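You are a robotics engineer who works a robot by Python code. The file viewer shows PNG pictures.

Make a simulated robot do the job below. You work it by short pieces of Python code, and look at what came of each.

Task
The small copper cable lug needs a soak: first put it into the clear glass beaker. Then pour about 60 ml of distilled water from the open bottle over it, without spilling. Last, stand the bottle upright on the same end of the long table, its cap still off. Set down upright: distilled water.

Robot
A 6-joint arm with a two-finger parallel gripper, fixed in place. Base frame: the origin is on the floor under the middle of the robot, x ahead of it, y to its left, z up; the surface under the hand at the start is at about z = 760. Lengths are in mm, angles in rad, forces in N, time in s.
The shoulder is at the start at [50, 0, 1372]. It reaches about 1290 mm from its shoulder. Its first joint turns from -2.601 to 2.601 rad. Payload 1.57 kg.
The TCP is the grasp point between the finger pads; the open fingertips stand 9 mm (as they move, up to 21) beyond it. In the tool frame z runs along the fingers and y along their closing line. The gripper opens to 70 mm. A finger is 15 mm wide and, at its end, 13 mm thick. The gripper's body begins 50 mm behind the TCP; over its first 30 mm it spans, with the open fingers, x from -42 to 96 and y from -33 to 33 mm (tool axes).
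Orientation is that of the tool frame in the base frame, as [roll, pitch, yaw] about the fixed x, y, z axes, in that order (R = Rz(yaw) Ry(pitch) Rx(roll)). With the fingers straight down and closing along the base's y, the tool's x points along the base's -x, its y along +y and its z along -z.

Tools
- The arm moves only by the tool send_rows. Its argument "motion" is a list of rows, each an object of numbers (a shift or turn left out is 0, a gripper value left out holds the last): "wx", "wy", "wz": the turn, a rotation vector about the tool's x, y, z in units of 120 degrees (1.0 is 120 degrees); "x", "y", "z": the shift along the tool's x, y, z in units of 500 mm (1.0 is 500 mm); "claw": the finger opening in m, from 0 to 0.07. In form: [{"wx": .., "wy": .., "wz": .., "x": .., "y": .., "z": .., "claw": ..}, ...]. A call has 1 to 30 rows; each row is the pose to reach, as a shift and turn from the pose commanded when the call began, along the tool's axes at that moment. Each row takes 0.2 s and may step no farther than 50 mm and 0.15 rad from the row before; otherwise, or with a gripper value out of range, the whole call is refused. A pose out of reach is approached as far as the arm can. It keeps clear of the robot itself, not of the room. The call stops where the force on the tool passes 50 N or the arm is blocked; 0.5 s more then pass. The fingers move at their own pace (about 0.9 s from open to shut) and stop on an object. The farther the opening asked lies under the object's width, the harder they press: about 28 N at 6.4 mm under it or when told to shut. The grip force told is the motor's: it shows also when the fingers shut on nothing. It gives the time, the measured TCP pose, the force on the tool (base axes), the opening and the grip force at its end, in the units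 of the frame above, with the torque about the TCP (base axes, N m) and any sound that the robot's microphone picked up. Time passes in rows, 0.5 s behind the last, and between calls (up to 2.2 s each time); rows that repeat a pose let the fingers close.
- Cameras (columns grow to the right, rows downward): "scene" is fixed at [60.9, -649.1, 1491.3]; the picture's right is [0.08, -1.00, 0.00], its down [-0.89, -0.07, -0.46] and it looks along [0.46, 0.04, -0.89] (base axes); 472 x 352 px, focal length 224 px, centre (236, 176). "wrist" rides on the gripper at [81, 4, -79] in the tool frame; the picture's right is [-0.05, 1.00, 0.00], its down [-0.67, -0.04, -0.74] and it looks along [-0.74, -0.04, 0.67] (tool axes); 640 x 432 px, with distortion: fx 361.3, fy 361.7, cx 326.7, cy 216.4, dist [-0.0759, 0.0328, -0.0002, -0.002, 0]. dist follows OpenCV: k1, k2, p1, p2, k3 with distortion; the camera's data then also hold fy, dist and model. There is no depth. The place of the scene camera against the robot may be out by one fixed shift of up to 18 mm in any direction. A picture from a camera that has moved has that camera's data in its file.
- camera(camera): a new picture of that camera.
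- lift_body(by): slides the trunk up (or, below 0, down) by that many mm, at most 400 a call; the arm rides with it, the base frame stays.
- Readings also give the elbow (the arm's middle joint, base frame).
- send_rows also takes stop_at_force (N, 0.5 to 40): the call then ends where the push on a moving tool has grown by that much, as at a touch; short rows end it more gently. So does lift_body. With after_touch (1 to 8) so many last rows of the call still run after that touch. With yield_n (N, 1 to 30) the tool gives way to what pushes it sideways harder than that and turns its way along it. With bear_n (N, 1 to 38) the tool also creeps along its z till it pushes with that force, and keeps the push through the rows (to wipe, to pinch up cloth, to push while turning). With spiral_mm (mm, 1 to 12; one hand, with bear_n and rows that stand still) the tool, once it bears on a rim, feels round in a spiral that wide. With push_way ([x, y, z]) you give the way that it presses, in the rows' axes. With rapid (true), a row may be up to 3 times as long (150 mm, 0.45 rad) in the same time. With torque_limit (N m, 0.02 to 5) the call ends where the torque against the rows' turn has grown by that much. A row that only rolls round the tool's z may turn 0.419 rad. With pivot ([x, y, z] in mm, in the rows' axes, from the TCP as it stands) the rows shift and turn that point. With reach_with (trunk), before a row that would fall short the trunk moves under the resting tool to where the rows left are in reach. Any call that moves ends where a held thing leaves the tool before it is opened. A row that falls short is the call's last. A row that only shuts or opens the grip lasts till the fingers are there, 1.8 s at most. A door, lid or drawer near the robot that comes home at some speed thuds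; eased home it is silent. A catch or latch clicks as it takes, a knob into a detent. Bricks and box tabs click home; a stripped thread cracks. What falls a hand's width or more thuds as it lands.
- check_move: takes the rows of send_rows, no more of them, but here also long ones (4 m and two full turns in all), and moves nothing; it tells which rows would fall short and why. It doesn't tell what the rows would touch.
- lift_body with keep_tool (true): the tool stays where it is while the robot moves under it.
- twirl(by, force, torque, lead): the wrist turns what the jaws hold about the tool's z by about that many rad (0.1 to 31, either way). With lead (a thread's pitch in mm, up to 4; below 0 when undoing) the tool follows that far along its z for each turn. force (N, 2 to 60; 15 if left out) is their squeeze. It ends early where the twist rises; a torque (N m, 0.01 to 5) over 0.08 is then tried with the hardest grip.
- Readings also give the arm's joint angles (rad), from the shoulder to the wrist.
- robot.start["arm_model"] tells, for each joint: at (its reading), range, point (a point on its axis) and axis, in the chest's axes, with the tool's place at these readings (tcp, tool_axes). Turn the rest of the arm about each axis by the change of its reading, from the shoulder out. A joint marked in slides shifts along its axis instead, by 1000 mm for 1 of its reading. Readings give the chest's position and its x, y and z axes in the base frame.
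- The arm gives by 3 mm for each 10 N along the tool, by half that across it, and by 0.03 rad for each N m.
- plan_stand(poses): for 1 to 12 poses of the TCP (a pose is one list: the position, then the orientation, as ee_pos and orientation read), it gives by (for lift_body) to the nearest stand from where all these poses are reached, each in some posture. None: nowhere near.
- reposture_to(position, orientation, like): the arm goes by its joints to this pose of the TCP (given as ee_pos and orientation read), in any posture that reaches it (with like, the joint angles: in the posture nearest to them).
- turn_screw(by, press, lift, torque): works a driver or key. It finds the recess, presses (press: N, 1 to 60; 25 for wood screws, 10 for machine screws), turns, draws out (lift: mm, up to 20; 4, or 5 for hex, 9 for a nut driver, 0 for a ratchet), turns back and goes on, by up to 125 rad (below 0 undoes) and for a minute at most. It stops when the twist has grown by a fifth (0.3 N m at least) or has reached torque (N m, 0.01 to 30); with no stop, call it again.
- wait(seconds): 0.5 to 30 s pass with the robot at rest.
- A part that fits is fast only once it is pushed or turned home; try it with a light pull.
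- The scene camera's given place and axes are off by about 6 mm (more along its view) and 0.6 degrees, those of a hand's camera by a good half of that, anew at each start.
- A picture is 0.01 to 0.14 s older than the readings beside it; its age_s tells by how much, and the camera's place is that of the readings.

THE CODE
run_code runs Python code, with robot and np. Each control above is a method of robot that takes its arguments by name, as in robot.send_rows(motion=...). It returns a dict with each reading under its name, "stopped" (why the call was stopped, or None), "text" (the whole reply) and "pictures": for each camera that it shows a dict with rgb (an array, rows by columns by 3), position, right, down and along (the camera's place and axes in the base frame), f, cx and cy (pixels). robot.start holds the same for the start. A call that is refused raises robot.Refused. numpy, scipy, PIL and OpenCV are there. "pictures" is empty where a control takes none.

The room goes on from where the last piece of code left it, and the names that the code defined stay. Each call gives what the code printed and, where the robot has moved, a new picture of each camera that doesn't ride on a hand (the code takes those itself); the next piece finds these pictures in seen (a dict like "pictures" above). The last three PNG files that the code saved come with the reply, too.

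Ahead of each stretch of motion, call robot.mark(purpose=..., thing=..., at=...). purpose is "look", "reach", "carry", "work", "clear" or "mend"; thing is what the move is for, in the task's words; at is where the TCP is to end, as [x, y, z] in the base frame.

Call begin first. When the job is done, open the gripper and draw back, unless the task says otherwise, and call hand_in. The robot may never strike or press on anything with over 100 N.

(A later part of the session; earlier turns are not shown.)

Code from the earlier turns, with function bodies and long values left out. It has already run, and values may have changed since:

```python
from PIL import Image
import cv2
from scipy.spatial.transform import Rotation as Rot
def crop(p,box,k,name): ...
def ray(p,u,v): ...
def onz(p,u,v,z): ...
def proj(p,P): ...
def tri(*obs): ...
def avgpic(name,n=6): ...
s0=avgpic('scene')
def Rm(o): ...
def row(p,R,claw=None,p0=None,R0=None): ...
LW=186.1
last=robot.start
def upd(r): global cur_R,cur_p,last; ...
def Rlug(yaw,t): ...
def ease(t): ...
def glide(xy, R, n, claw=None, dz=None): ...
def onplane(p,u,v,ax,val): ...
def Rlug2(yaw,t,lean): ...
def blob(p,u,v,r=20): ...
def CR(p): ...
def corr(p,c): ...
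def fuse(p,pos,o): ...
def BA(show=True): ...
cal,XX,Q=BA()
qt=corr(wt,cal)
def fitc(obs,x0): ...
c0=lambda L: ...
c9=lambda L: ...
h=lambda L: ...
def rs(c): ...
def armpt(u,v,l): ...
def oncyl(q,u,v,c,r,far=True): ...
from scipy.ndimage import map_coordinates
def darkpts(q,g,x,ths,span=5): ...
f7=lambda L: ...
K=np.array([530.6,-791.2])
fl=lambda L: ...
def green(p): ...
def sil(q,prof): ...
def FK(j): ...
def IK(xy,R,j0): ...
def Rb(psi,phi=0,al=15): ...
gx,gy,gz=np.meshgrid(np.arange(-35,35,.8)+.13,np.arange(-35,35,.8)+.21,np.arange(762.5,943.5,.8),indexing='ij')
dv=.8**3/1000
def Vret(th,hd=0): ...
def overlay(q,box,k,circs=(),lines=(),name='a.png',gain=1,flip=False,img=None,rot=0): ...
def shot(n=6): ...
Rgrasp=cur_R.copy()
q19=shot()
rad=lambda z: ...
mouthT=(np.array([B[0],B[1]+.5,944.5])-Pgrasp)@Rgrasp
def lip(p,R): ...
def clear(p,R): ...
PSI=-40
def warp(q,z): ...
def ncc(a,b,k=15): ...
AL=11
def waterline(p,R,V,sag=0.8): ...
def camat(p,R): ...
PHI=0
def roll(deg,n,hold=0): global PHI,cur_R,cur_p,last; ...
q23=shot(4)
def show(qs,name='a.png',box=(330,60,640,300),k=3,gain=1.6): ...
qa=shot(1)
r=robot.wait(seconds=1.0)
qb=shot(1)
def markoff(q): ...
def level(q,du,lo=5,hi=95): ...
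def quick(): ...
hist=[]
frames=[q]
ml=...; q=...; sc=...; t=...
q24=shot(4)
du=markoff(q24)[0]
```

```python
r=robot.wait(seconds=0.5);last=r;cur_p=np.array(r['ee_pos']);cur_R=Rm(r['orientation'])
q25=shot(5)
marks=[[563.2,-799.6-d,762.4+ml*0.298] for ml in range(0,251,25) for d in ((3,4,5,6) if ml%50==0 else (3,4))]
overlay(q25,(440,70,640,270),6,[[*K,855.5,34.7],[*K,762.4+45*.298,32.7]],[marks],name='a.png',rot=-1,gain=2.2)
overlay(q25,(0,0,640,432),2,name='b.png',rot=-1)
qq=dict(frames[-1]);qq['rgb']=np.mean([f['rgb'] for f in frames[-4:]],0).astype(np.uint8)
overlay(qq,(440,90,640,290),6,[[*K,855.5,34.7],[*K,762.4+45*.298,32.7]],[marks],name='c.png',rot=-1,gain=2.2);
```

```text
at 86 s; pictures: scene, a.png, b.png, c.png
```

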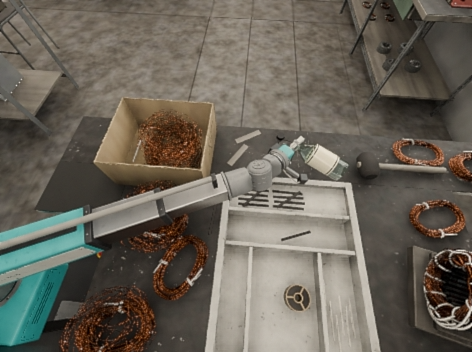

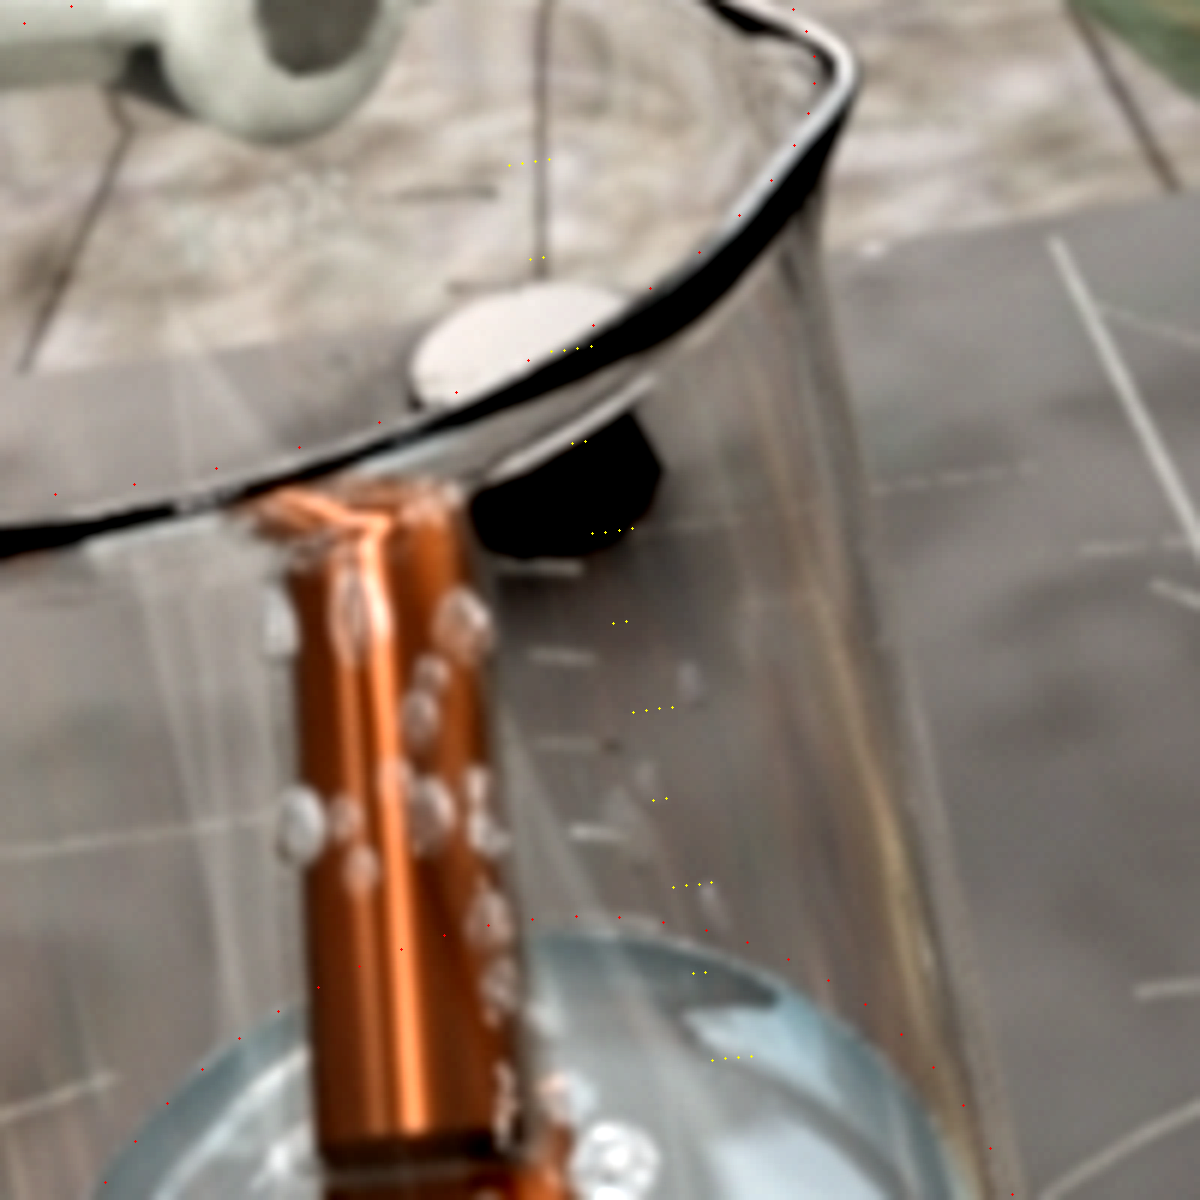

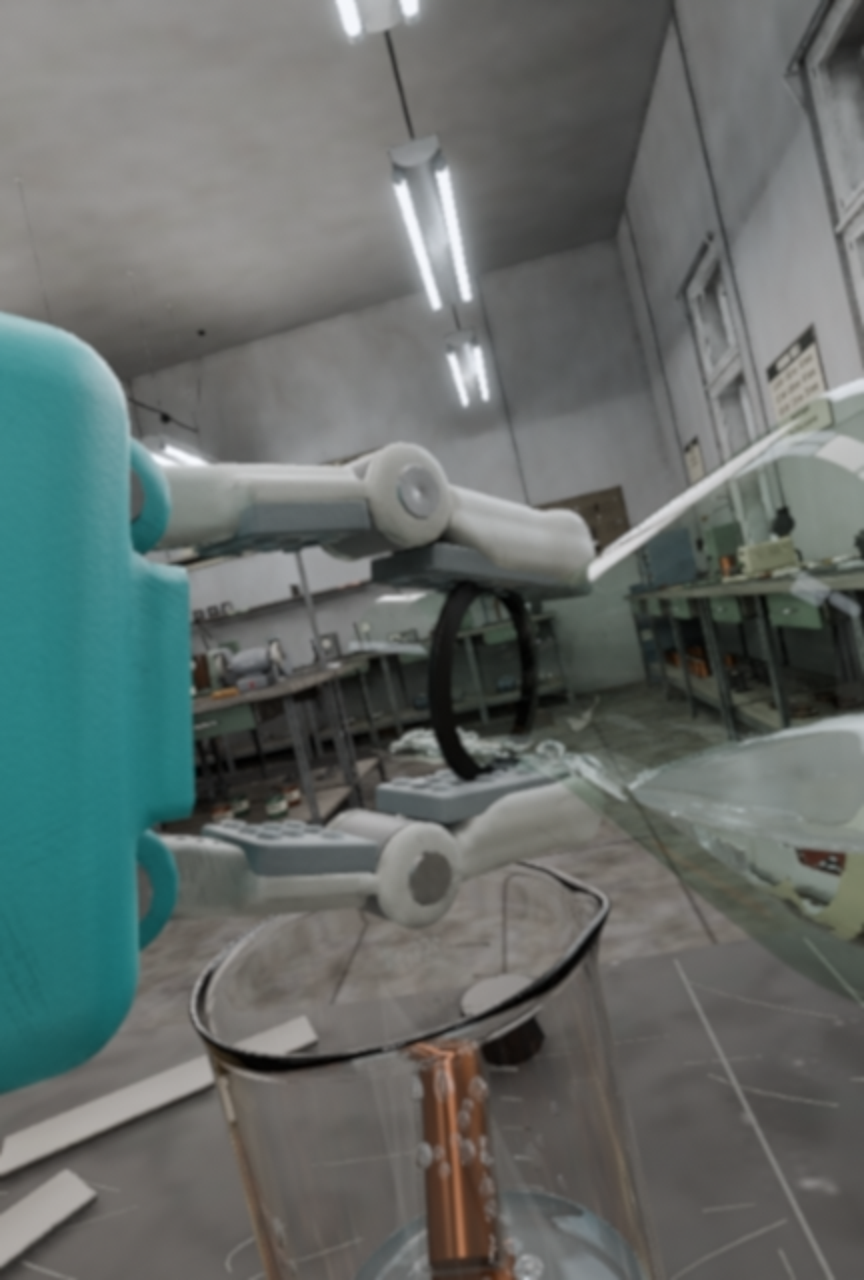

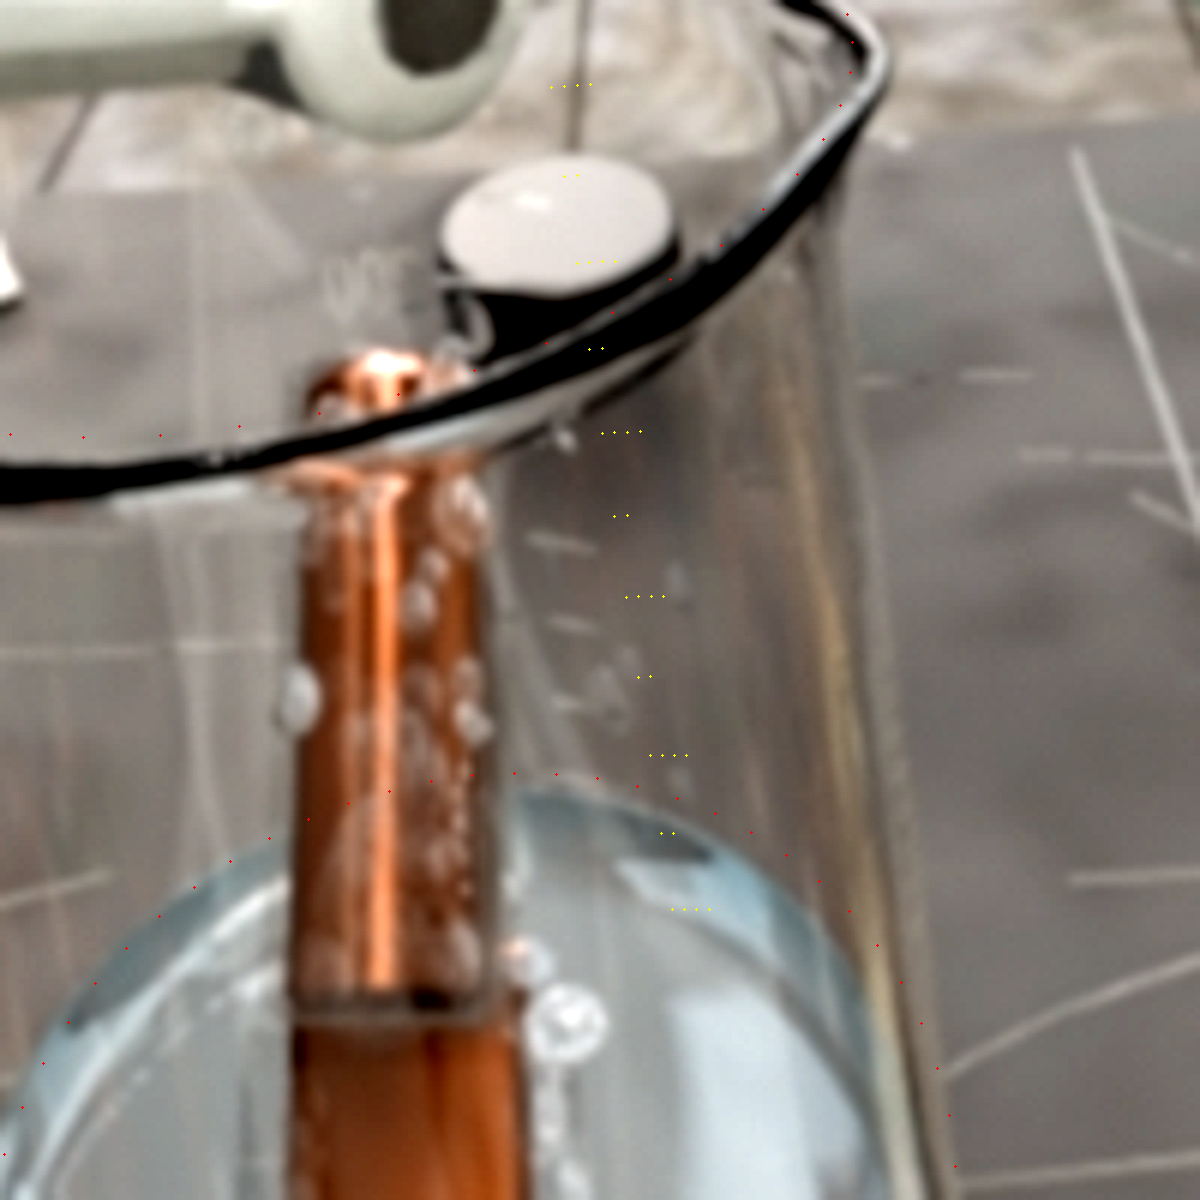

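```python
def relrot(qa,qb):
    ga=cv2.cvtColor(qa['rgb'],cv2.COLOR_RGB2GRAY);gb=cv2.cvtColor(qb['rgb'],cv2.COLOR_RGB2GRAY)
    mask=np.zeros_like(ga);mask[:330,:200]=255;mask[240:335,290:370]=255;mask[:100,260:340]=255
    sf=cv2.SIFT_create(contrastThreshold=0.015);ka,da=sf.detectAndCompute(ga,mask);kb,db=sf.detectAndCompute(gb,mask)
    mm=[a for a,b in cv2.BFMatcher().knnMatch(da,db,2) if a.distance<0.7*b.distance]
    A=np.array([ray(qt,*ka[a.queryIdx].pt) for a in mm]);Bv=np.array([ray(qt,*kb[a.trainIdx].pt) for a in mm]);k=np.ones(len(A),bool)
    for thr in(0.1,0.03,0.01,0.004,0.003):
        Rr,_=Rot.align_vectors(A[k],Bv[k]);k=np.linalg.norm(A-Rr.apply(Bv),axis=1)<thr
    return Rr,k.sum()
Rr,n=relrot(q25,q23);print(np.degrees(Rr.as_rotvec()),n)
R25=cur_R.copy();R23=R25@Rr.as_matrix();print(lip(cur_p,R25)[1],lip(cur_p,R23)[1])
ims=[overlay(q,(330,0,450,160),8,name=None,rot=-1,gain=1.8) for q in(q23,q25)]
Image.fromarray(ims[0]).save('a.png');Image.fromarray(ims[1]).save('b.png')
overlay(q23,(480,70,640,230),7,name='c.png',rot=-1,gain=3.5);
```

```text
[ 0.18930237 -0.00521629  0.84392785] 109
83.0795247687147 82.32127259069051
at 86 s; pictures: a.png, b.png, c.png
```

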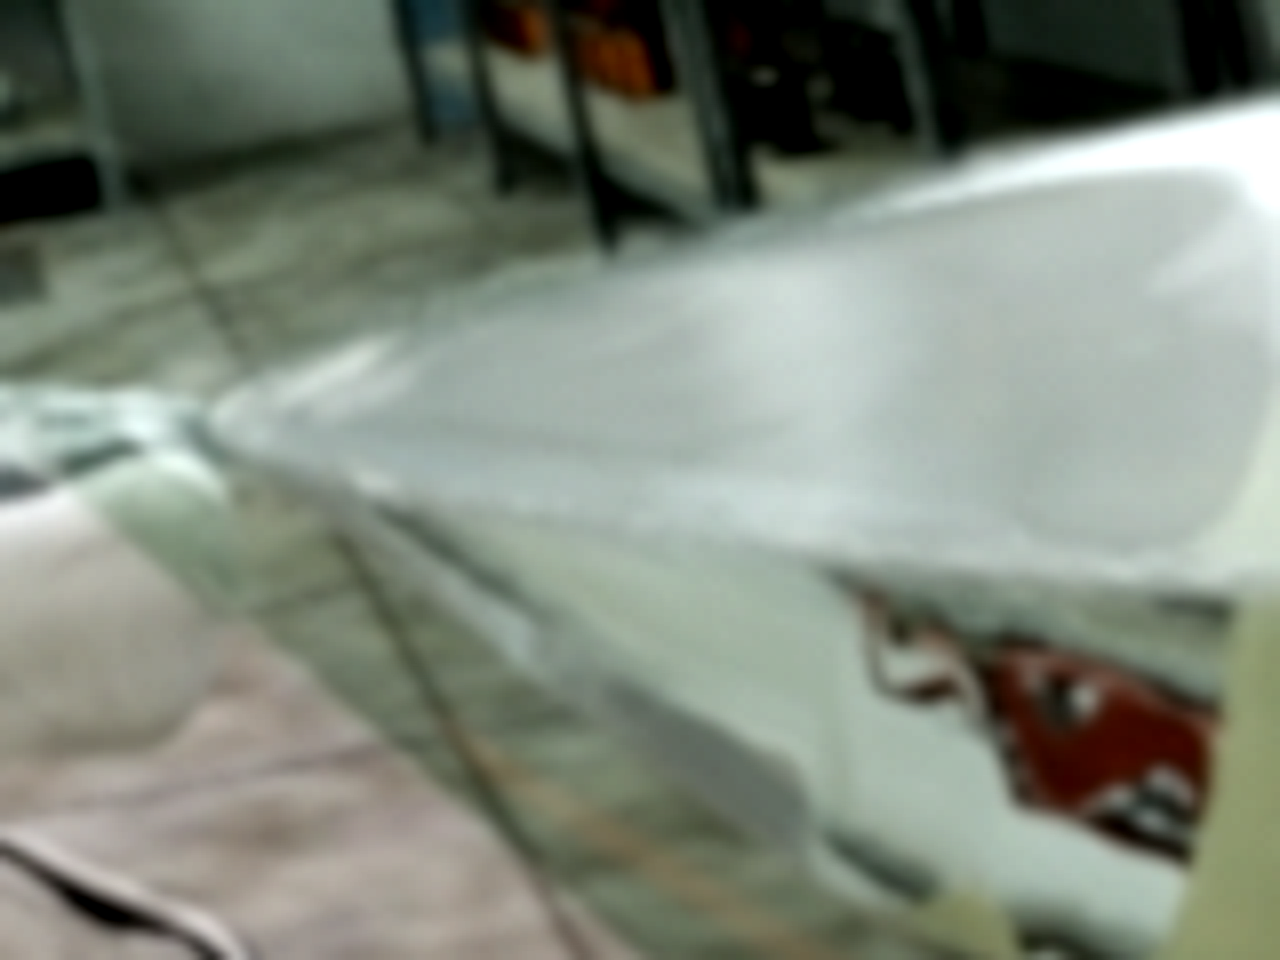

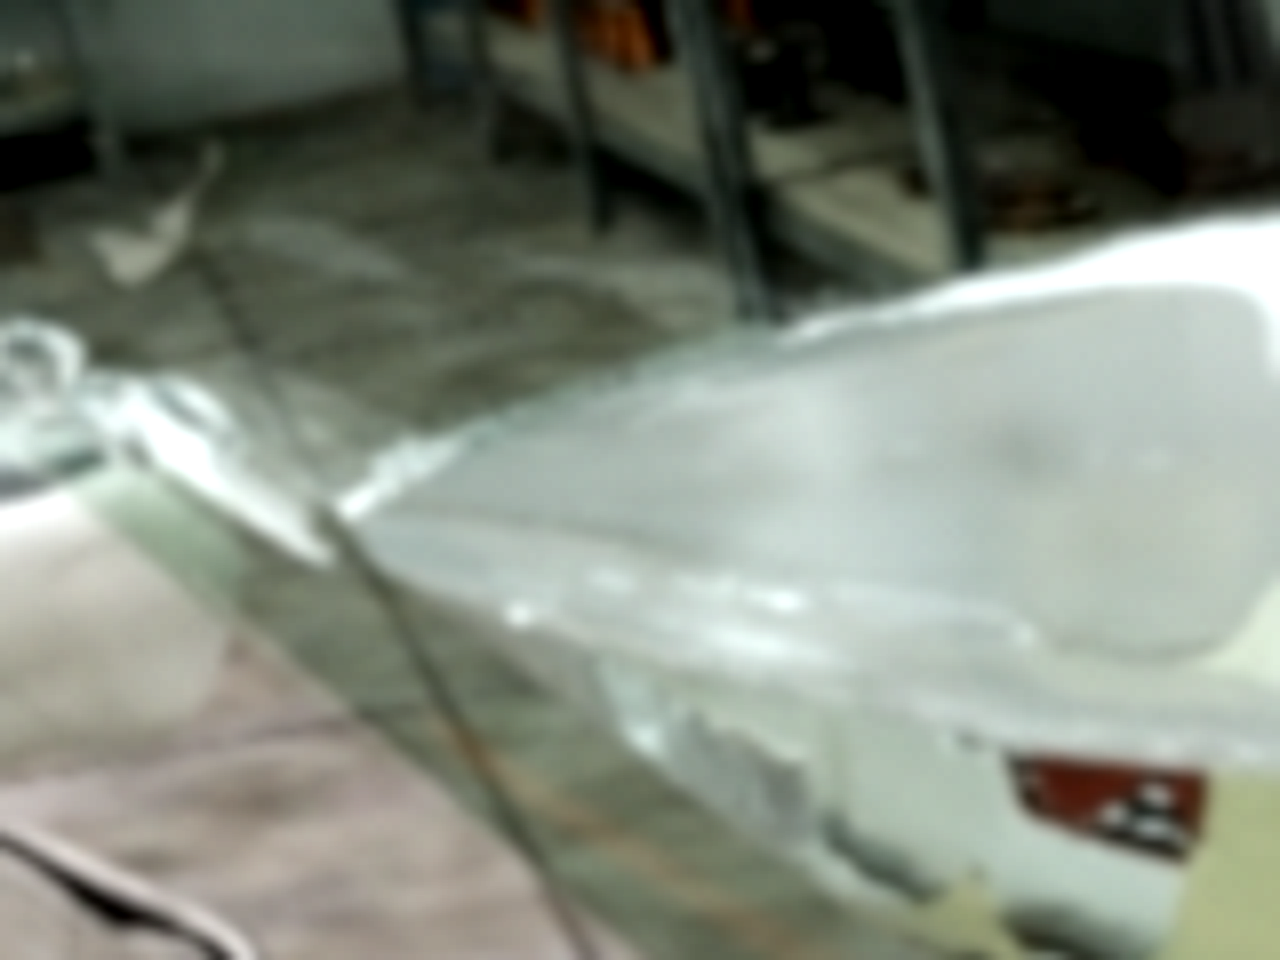

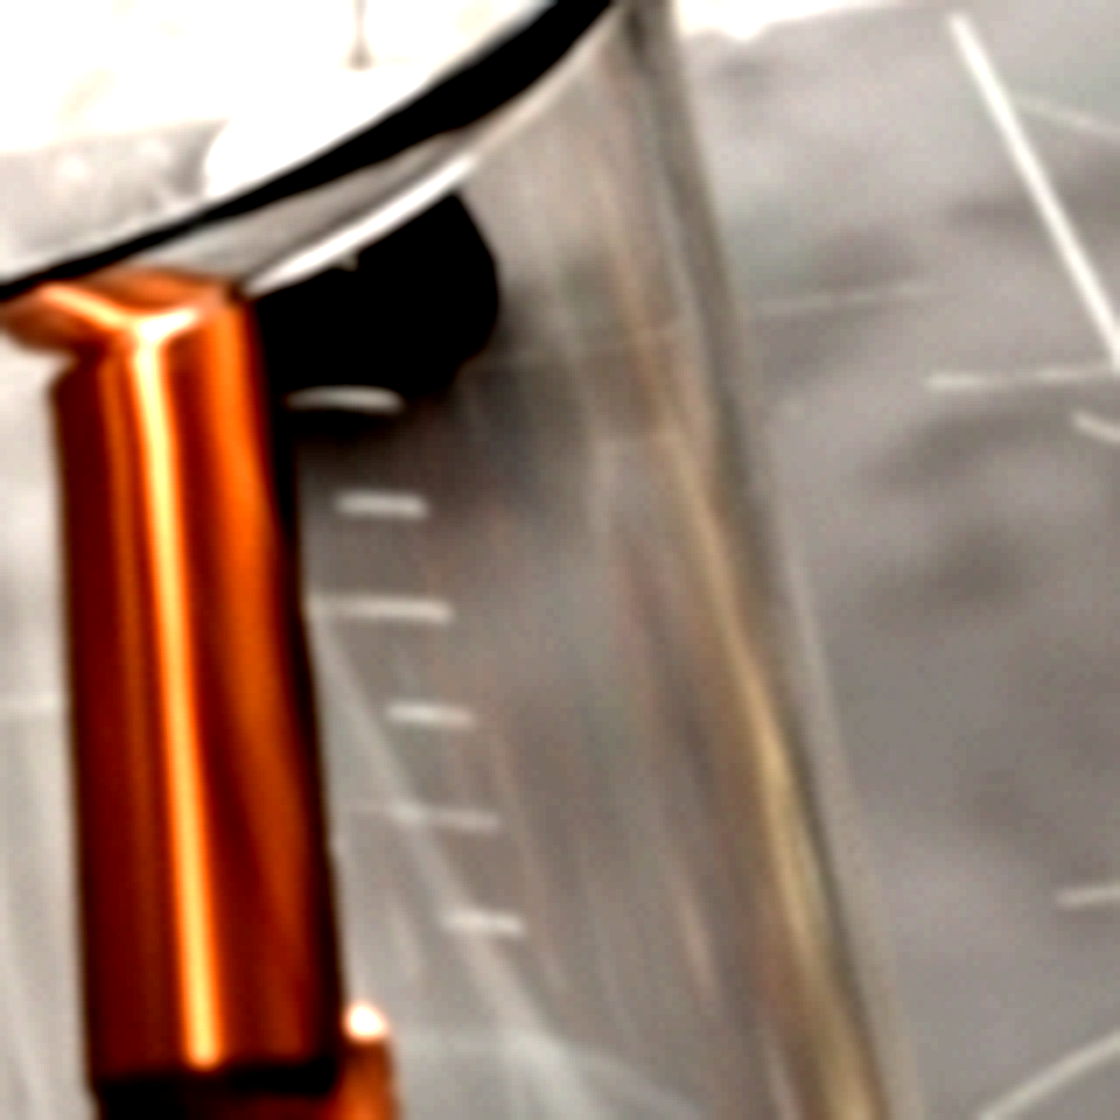

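```python
rin=lambda z:np.interp(z,[762,766,876,885,917,944],[30,33.1,33.1,31.5,11.7,11.7])
m=(np.hypot(gx,gy)<rin(gz))&(gz>763.5);vx,vz=gx[m],gz[m]
def bottlevol(R,far,near,conv):
    q=camat(np.zeros(3),R);Rs=R@Rot.from_euler('z',np.radians(0.8)).as_matrix();l,th,u=lip(np.zeros(3),Rs);M=Rs@mouthT;out=[]
    for L,isfar in((far,True),(near,False)):
        hs=[]
        for x,y in L:
            P=q['position']+np.arange(30,200,.1)[:,None]*ray(q,*conv(x,y));a=(P-M)@u;rr=np.linalg.norm(P-M-a[:,None]*u,axis=1);k=np.nonzero(rr<rin(944.5+a))[0]
            hs.append(P[k[-1] if isfar else k[0]][2]-l[2])
        t=np.radians(th);V=(((vz-944.5)*np.cos(t)-(vx-12.5)*np.sin(t))<np.mean(hs)).sum()*dv;out.append(V);print(np.round(hs,1),round(V,1))
    return np.array(out)
cv=lambda x,y:(330+y/8-.5,160-x/8-.5)
Va=bottlevol(R23,[(480,275),(800,205),(1000,143),(1270,95)],[(600,538),(900,575),(1100,592)],cv)
Vb=bottlevol(R25,[(600,375),(800,322),(1000,268),(1270,212)],[(600,645),(900,720),(1100,755)],cv)
print(Va-Vb, m.sum()*dv)
```

```text
[-3.4 -3.8 -3.4 -3.7] 234.0
[-1.8 -1.6 -2. ] 250.3
[-7.4 -7.5 -7.4 -7.3] 186.1
[-4.  -4.1 -4.7] 214.1
[47.899648 36.174848] 476.5905920000001
at 86 s; pictures: none, as the robot has not moved
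```

```python
def markoff(q):
    g=q['rgb'].astype(np.float32).mean(2);us=np.arange(-1,9.01,.25);vs=np.arange(-3,4.);pr=0
    for z in(784.7,792.1,799.6):
        u0,v0=proj(q,[563.2,-797.5,z])[0]
        f=lambda d:map_coordinates(g,[v0+vs,np.full(7,u0+d)],order=1).mean()
        pr=pr+np.array([f(d)-.5*f(d-3)-.5*f(d+3) for d in us])
    return us[pr.argmax()],u0,v0
base=[(markoff(f)[0],level(f,markoff(f)[0],lo=25)[0]) for f in frames[-4:]];print(base,markoff(q25)[0],level(q25,markoff(q25)[0],lo=25));b0=np.median([b[1] for b in base])
robot.mark(purpose='work',thing='pour distilled water into the beaker',at=cur_p.tolist())
roll(7.9,10)
hist=[];frames2=[]
for i in range(22):
    q,t=quick();du=markoff(q)[0];ml,sc=level(q,du,lo=25);hist.append(ml-b0+48.5);frames2.append(q);print(du,hist[-1],sc)
    if len(hist)>1 and np.mean(hist[-2:])>=59: break
roll(-7,5)
r=robot.wait(seconds=0.5);last=r;cur_p=np.array(r['ee_pos']);cur_R=Rm(r['orientation'])
q26=shot(4);du=markoff(q26)[0];print(du,level(q26,du))
show([frames2[-1],q26],box=(330,90,640,330))
overlay(q26,(440,70,640,270),6,name='b.png',rot=-1,gain=2.2)
overlay(q26,(330,0,450,160),8,name='c.png',rot=-1,gain=1.8);
```

```text
[(np.float64(4.0), np.float64(35.0)), (np.float64(4.0), np.float64(35.0)), (np.float64(4.0), np.float64(35.0)), (np.float64(4.0), np.float64(35.0))] 4.0 (np.float64(36.0), np.float32(12.7))
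t 87.8 PHI 21.5 tilt 90.28 lip [ 523.1 -802.9  883.9] [1.136, 0.0, 0.145, 0.145, 1.134, -0.476, -2.806] []
5.25 49.5 17.9
4.5 48.5 17.4
4.25 50.5 16.9
4.25 51.5 17.4
4.5 52.5 16.6
4.5 54.5 18.1
4.5 54.5 17.7
3.75 54.5 17.5
4.5 56.5 18.1
5.25 58.5 18.2
5.25 58.5 18.5
4.25 56.5 18.3
4.5 57.5 18.1
4.5 57.5 15.0
5.25 59.5 17.8
5.0 60.5 17.0
t 95.7 PHI 14.5 tilt 83.56 lip [ 525.  -801.5  886.7] [1.136, 0.0, 0.145, 0.145, 1.14, -0.478, -2.69] []
1.5 (np.float64(46.0), np.float32(14.5))
at 96 s; pictures: scene, a.png, b.png, c.png
```

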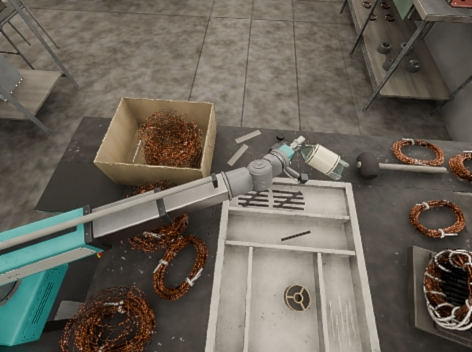

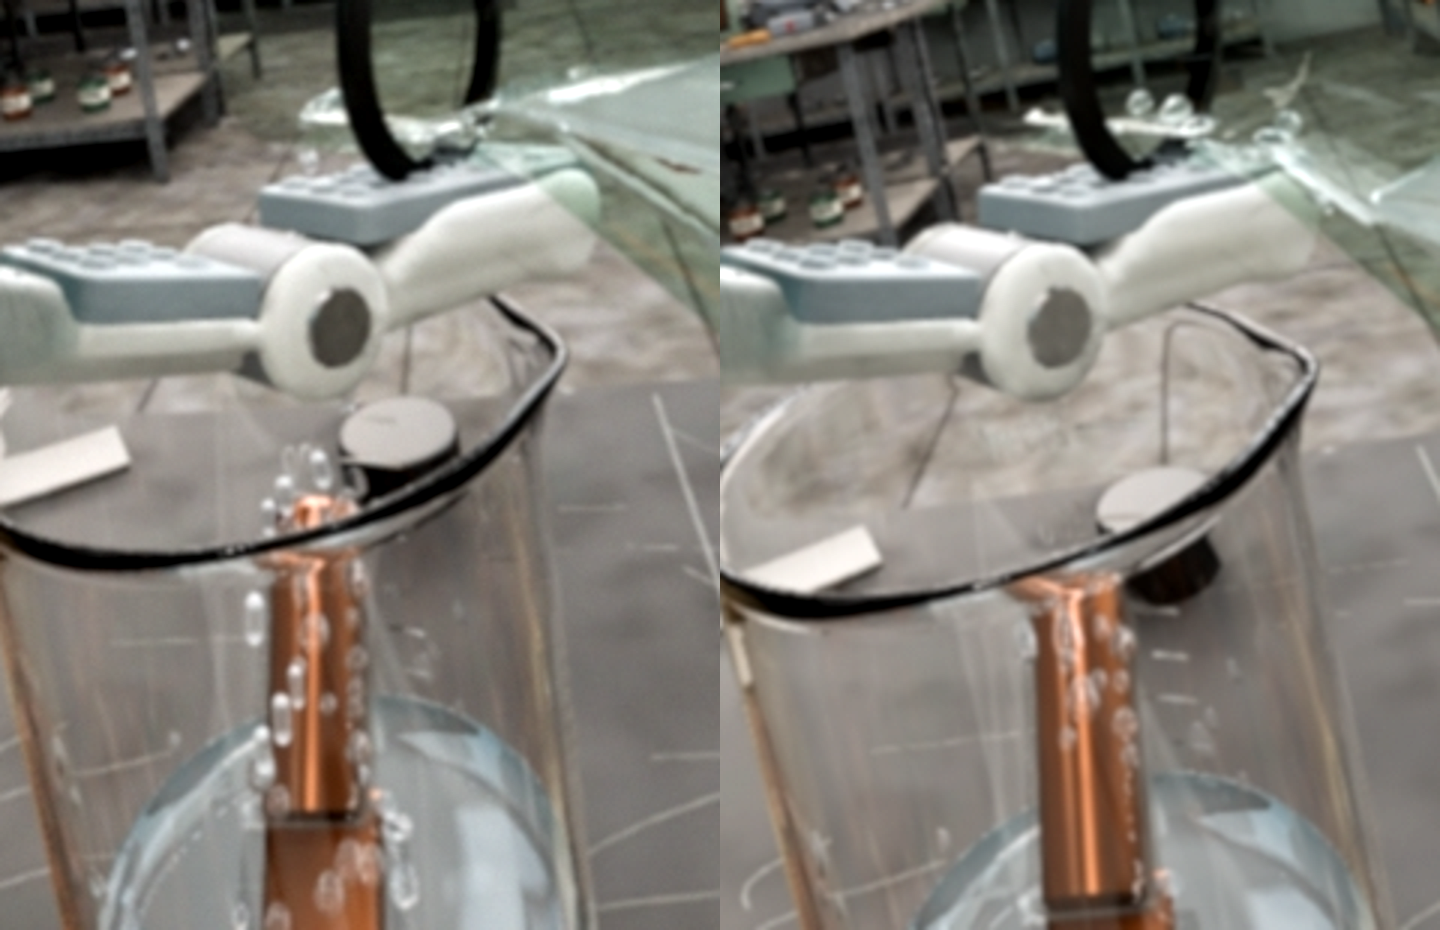

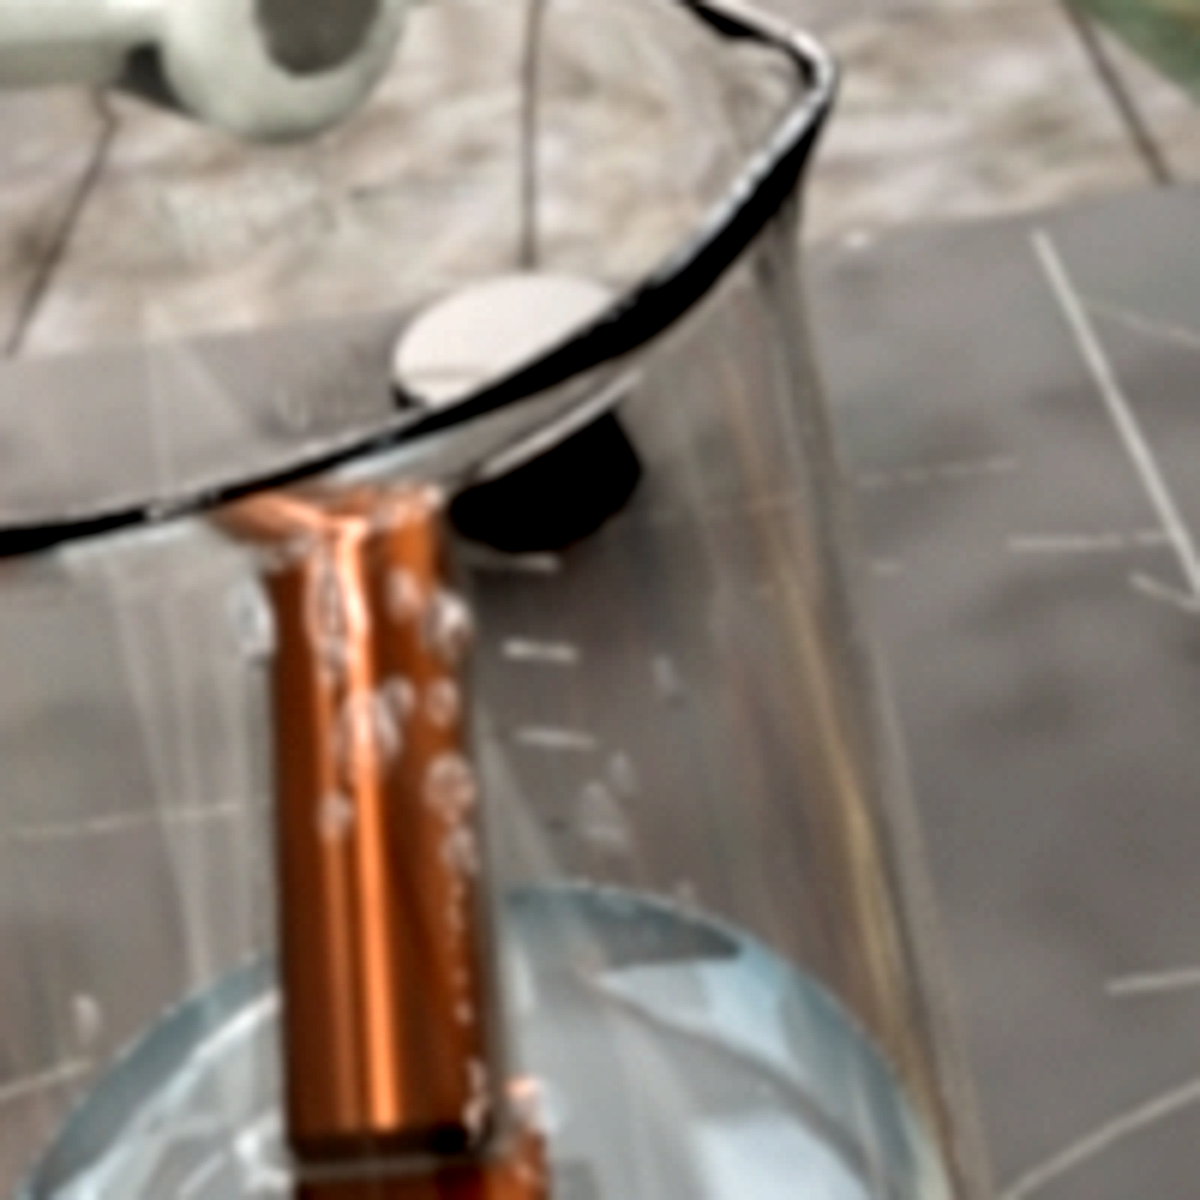

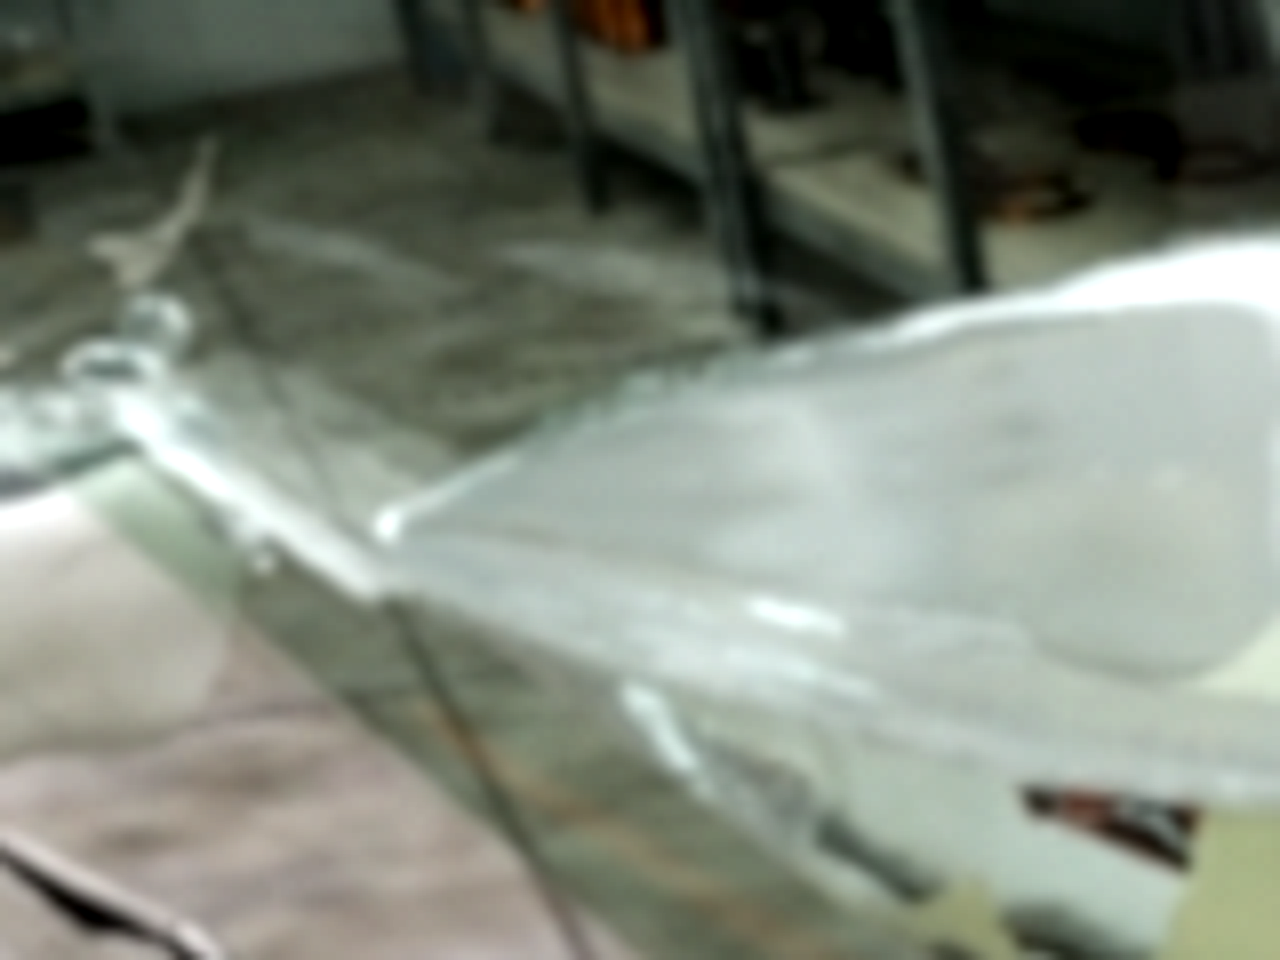

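```python
robot.mark(purpose='carry',thing='bottle of distilled water',at=[612,-910,928])
upd(robot.lift_body(by=64))
Rc=Rb(PSI,72+PHI,AL);p0=cur_p.copy();wz=(p0-LW*Rc[:,2])[2];n=22;rows=[];Pe=np.array([612,-910.])
for i in range(1,n+1):
    e=ease(i/n);Ri=Rb(PSI+(-15-PSI)*e,(72+PHI)*(1-e),AL+(14.8-AL)*e);p=np.r_[p0[:2]+(Pe-p0[:2])*e,wz+LW*Ri[2,2]]
    rows.append(row(p,Ri,p0=p0,R0=Rc))
    if i%3==1: print(p.round(),clear(p,Ri))
c=robot.check_move(motion=rows)['text'];print(c)
if c.startswith('every'):
    upd(robot.send_rows(motion=rows))
    q27=shot(3)
    im=np.stack([q19['rgb'][...,1],q27['rgb'][...,1],q27['rgb'][...,1]],2)
    overlay(q27,(170,0,520,300),3,name='b.png',flip=True,img=im,gain=1.6)
    overlay(q27,(0,0,640,432),2,name='a.png',flip=True)
    print(np.degrees(Rot.from_matrix(cur_R@Rgrasp.T).as_rotvec()))
```

```text
t: 97.5
ee_pos: [514.7, -816.4, 961.7]
orientation: [-1.765, 0.061, -2.28]
wrist_force: [0.4, -0.2, -3.5]
moment: [0.35, -0.14, -0.03]
finger_gap: 26.1
grip_force: 28.1
joint angles: [1.136, 0.0, 0.145, 0.145, 1.14, -0.478, -2.691]
elbow: [331.8, -607.8, 999.2]
trunk travel left (down, up): [-492.0, 478.0]
chest position: [-0.9, 0.2, 997.7]
chest axes: [[1.0, 0.0, -0.0001], [0.0, 1.0, 0.0002], [0.0001, -0.0002, 1.0]]
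[ 515. -817.  962.] [ 73.5  74.8 146.5]
[ 523. -825.  961.] [ 68.4  73.5 126.9]
[ 538. -839.  959.] [61.1 73.7 92.8]
[ 557. -857.  956.] [56.8 68.3 57.1]
[ 576. -876.  954.] [59.3 55.4 31.5]
[ 594. -893.  952.] [65.3 45.1 20.5]
[ 607. -905.  950.] [70.5 42.5 20.1]
[ 612. -910.  950.] [72.6 41.7 21.5]
every row is in reach
t: 102.9
ee_pos: [612.3, -910.5, 949.2]
orientation: [-3.125, 1.308, 2.899]
wrist_force: [-0.6, 0.0, -4.2]
moment: [-0.01, 0.03, -0.01]
finger_gap: 26.1
grip_force: 28.6
joint angles: [1.147, 0.0, 0.234, 0.234, 1.239, -0.913, -1.368]
elbow: [399.4, -772.7, 999.8]
joints allow a turn about the tool's z of: [4.363, -1.571]
trunk travel left (down, up): [-492.0, 478.0]
chest position: [-0.8, -0.0, 998.1]
chest axes: [[1.0, 0.0, -0.0003], [0.0, 1.0, 0.0004], [0.0003, -0.0004, 1.0]]
[-0.1003855   0.32140642  0.25234074]
at 103 s; pictures: scene, b.png, a.png
```

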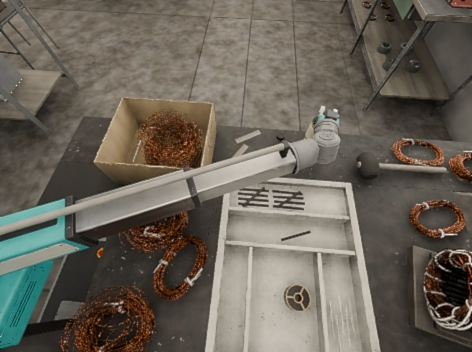

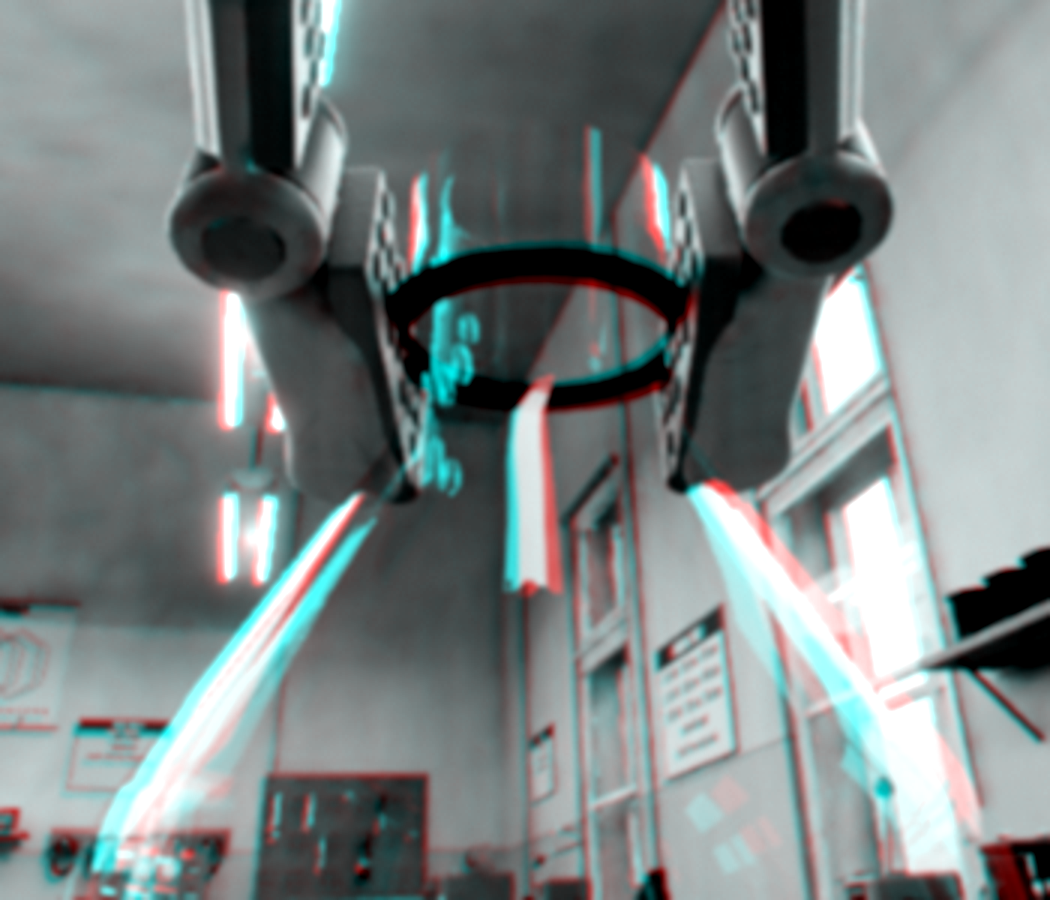

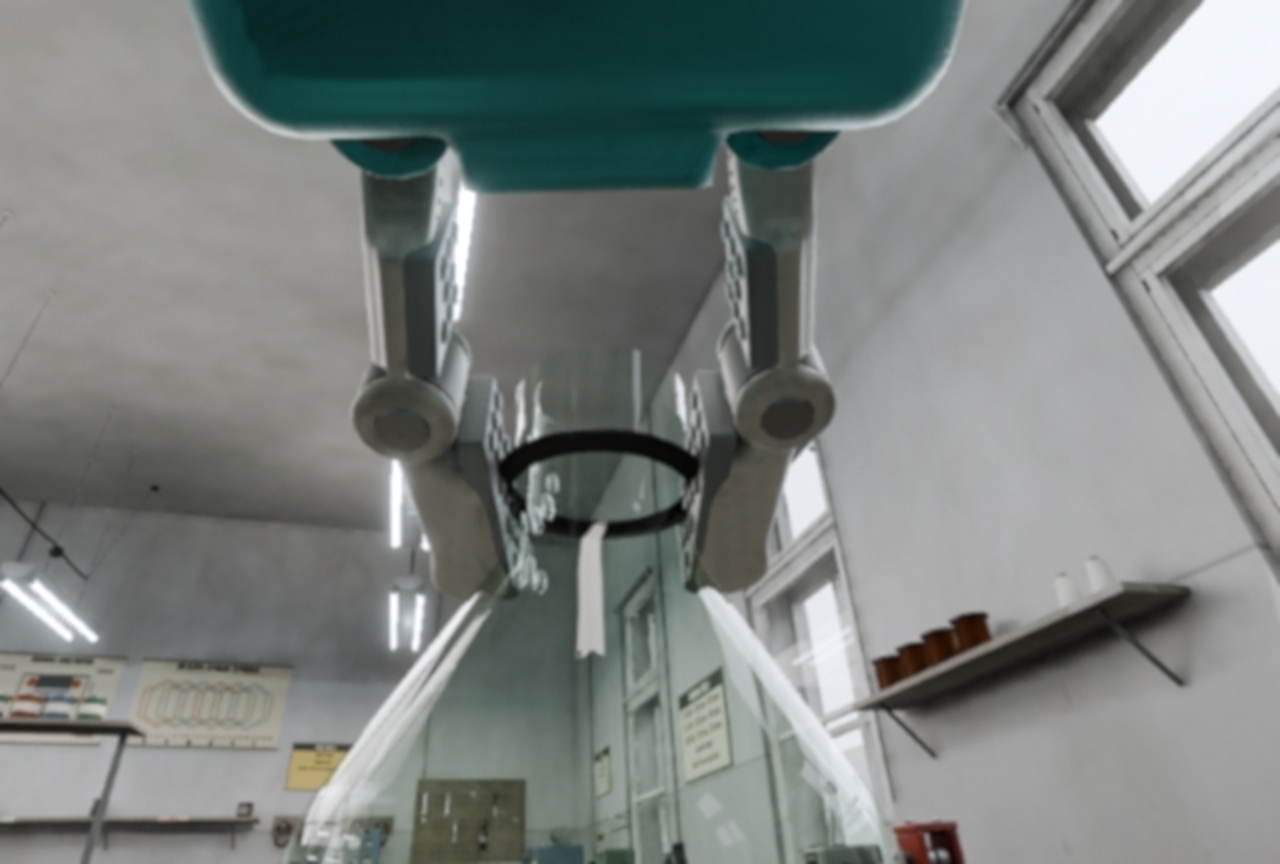

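```python
robot.mark(purpose='carry',thing='bottle of distilled water',at=[612,-910.5,928])
upd(robot.lift_body(by=-24,stop_at_force=3.5))
r=upd(robot.wait(seconds=0.5))
```

```text
t: 105.0
ee_pos: [613.0, -909.9, 929.6]
orientation: [3.136, 1.309, 2.874]
wrist_force: [-0.1, 0.3, -4.9]
moment: [-0.04, 0.01, 0.0]
finger_gap: 26.1
grip_force: 27.3
joint angles: [1.147, 0.0, 0.234, 0.234, 1.241, -0.915, -1.363]
elbow: [396.1, -770.1, 978.8]
trunk travel left (down, up): [-472.0, 498.0]
chest position: [0.8, 0.2, 976.7]
chest axes: [[1.0, 0.0, -0.0003], [0.0, 1.0, 0.0004], [0.0003, -0.0004, 1.0]]
stopped: the force on the tool changed by as much as was asked; the commanded pose is now the measured one
t: 105.5
ee_pos: [613.1, -909.9, 929.6]
orientation: [3.136, 1.309, 2.874]
wrist_force: [-0.4, 0.5, -4.0]
mean force: [-0.02, 0.23, -3.89]
moment: [0.01, 0.01, -0.05]
finger_gap: 26.1
grip_force: 28.3
joint angles: [1.147, 0.0, 0.234, 0.234, 1.241, -0.915, -1.363]
elbow: [396.1, -770.1, 978.8]
trunk travel left (down, up): [-472.0, 498.0]
chest position: [0.8, 0.2, 976.7]
chest axes: [[1.0, 0.0, -0.0003], [0.0, 1.0, 0.0004], [0.0003, -0.0004, 1.0]]
at 105 s; pictures: scene
```

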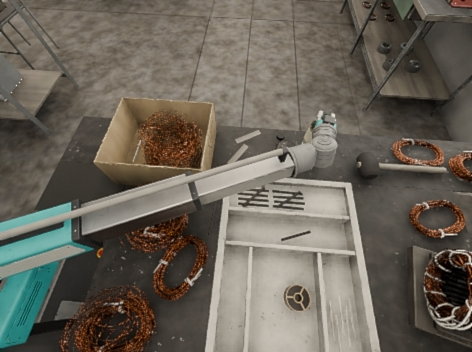

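```python
upd(robot.lift_body(by=-3))
r=robot.wait(seconds=0.5);print(r['mean force'])
if r['mean force'][2]>-2:
    hd_=np.r_[cur_R[:2,2],0];hd_/=np.linalg.norm(hd_);p0=cur_p.copy()
    robot.mark(purpose='clear',thing='bottle of distilled water',at=(p0-130*hd_).tolist())
    rows=[dict(claw=0.052)]*4+[row(p0-130*ease(i/8)*hd_,cur_R,0.052) for i in range(1,9)]
    print([clear(p0-d*hd_,cur_R)[1] for d in range(0,131,13)])
    c=robot.check_move(motion=rows)['text'];print(c)
    if c.startswith('every') and min(clear(p0-d*hd_,cur_R)[1] for d in range(0,131,13))>15:
        upd(robot.send_rows(motion=rows))
        q28=shot(4);overlay(q28,(0,0,640,432),2,name='a.png',flip=True)
        s4=avgpic('scene',8)
        Image.fromarray(np.hstack([np.array(crop(x,(255,100,345,190),8,'t.png')) for x in(s0,s4)])).save('b.png')
        crop(s4,(0,0,472,352),3,'t.png')
```

```text
t: 106.0
ee_pos: [613.1, -909.2, 929.2]
orientation: [-3.135, 1.316, 2.889]
wrist_force: [1.2, 0.5, 10.5]
moment: [-0.15, -0.01, 0.06]
finger_gap: 26.1
grip_force: 27.1
joint angles: [1.147, 0.0, 0.234, 0.234, 1.246, -0.913, -1.368]
elbow: [396.6, -773.1, 974.1]
trunk travel left (down, up): [-469.0, 501.0]
chest position: [-1.4, 0.4, 975.5]
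chest axes: [[1.0, 0.0, 0.0005], [0.0, 1.0, -0.0009], [-0.0005, 0.0009, 1.0]]
[0.76, 0.58, 10.13]
[np.float64(33.5), np.float64(35.7), np.float64(33.4), np.float64(33.3), np.float64(35.7), np.float64(40.1), np.float64(46.3), np.float64(54.0), np.float64(61.8), np.float64(66.4), np.float64(66.1)]
every row is in reach
t: 110.6
ee_pos: [487.6, -876.7, 926.9]
orientation: [3.123, 1.312, 2.865]
wrist_force: [-1.0, 0.5, 0.0]
moment: [0.0, 0.0, 0.03]
finger_gap: 51.9
grip_force: 0.1
joint angles: [1.264, 0.0, 0.195, 0.195, 1.265, -1.025, -1.403]
elbow: [288.2, -736.7, 976.6]
joints allow a turn about the tool's z of: [4.363, -1.571]
trunk travel left (down, up): [-470.0, 500.0]
chest position: [0.2, 1.0, 974.8]
chest axes: [[1.0, 0.0, 0.0], [0.0, 1.0, 0.0], [0.0, 0.0, 1.0]]
at 111 s; pictures: scene, a.png, b.png, t.png
```

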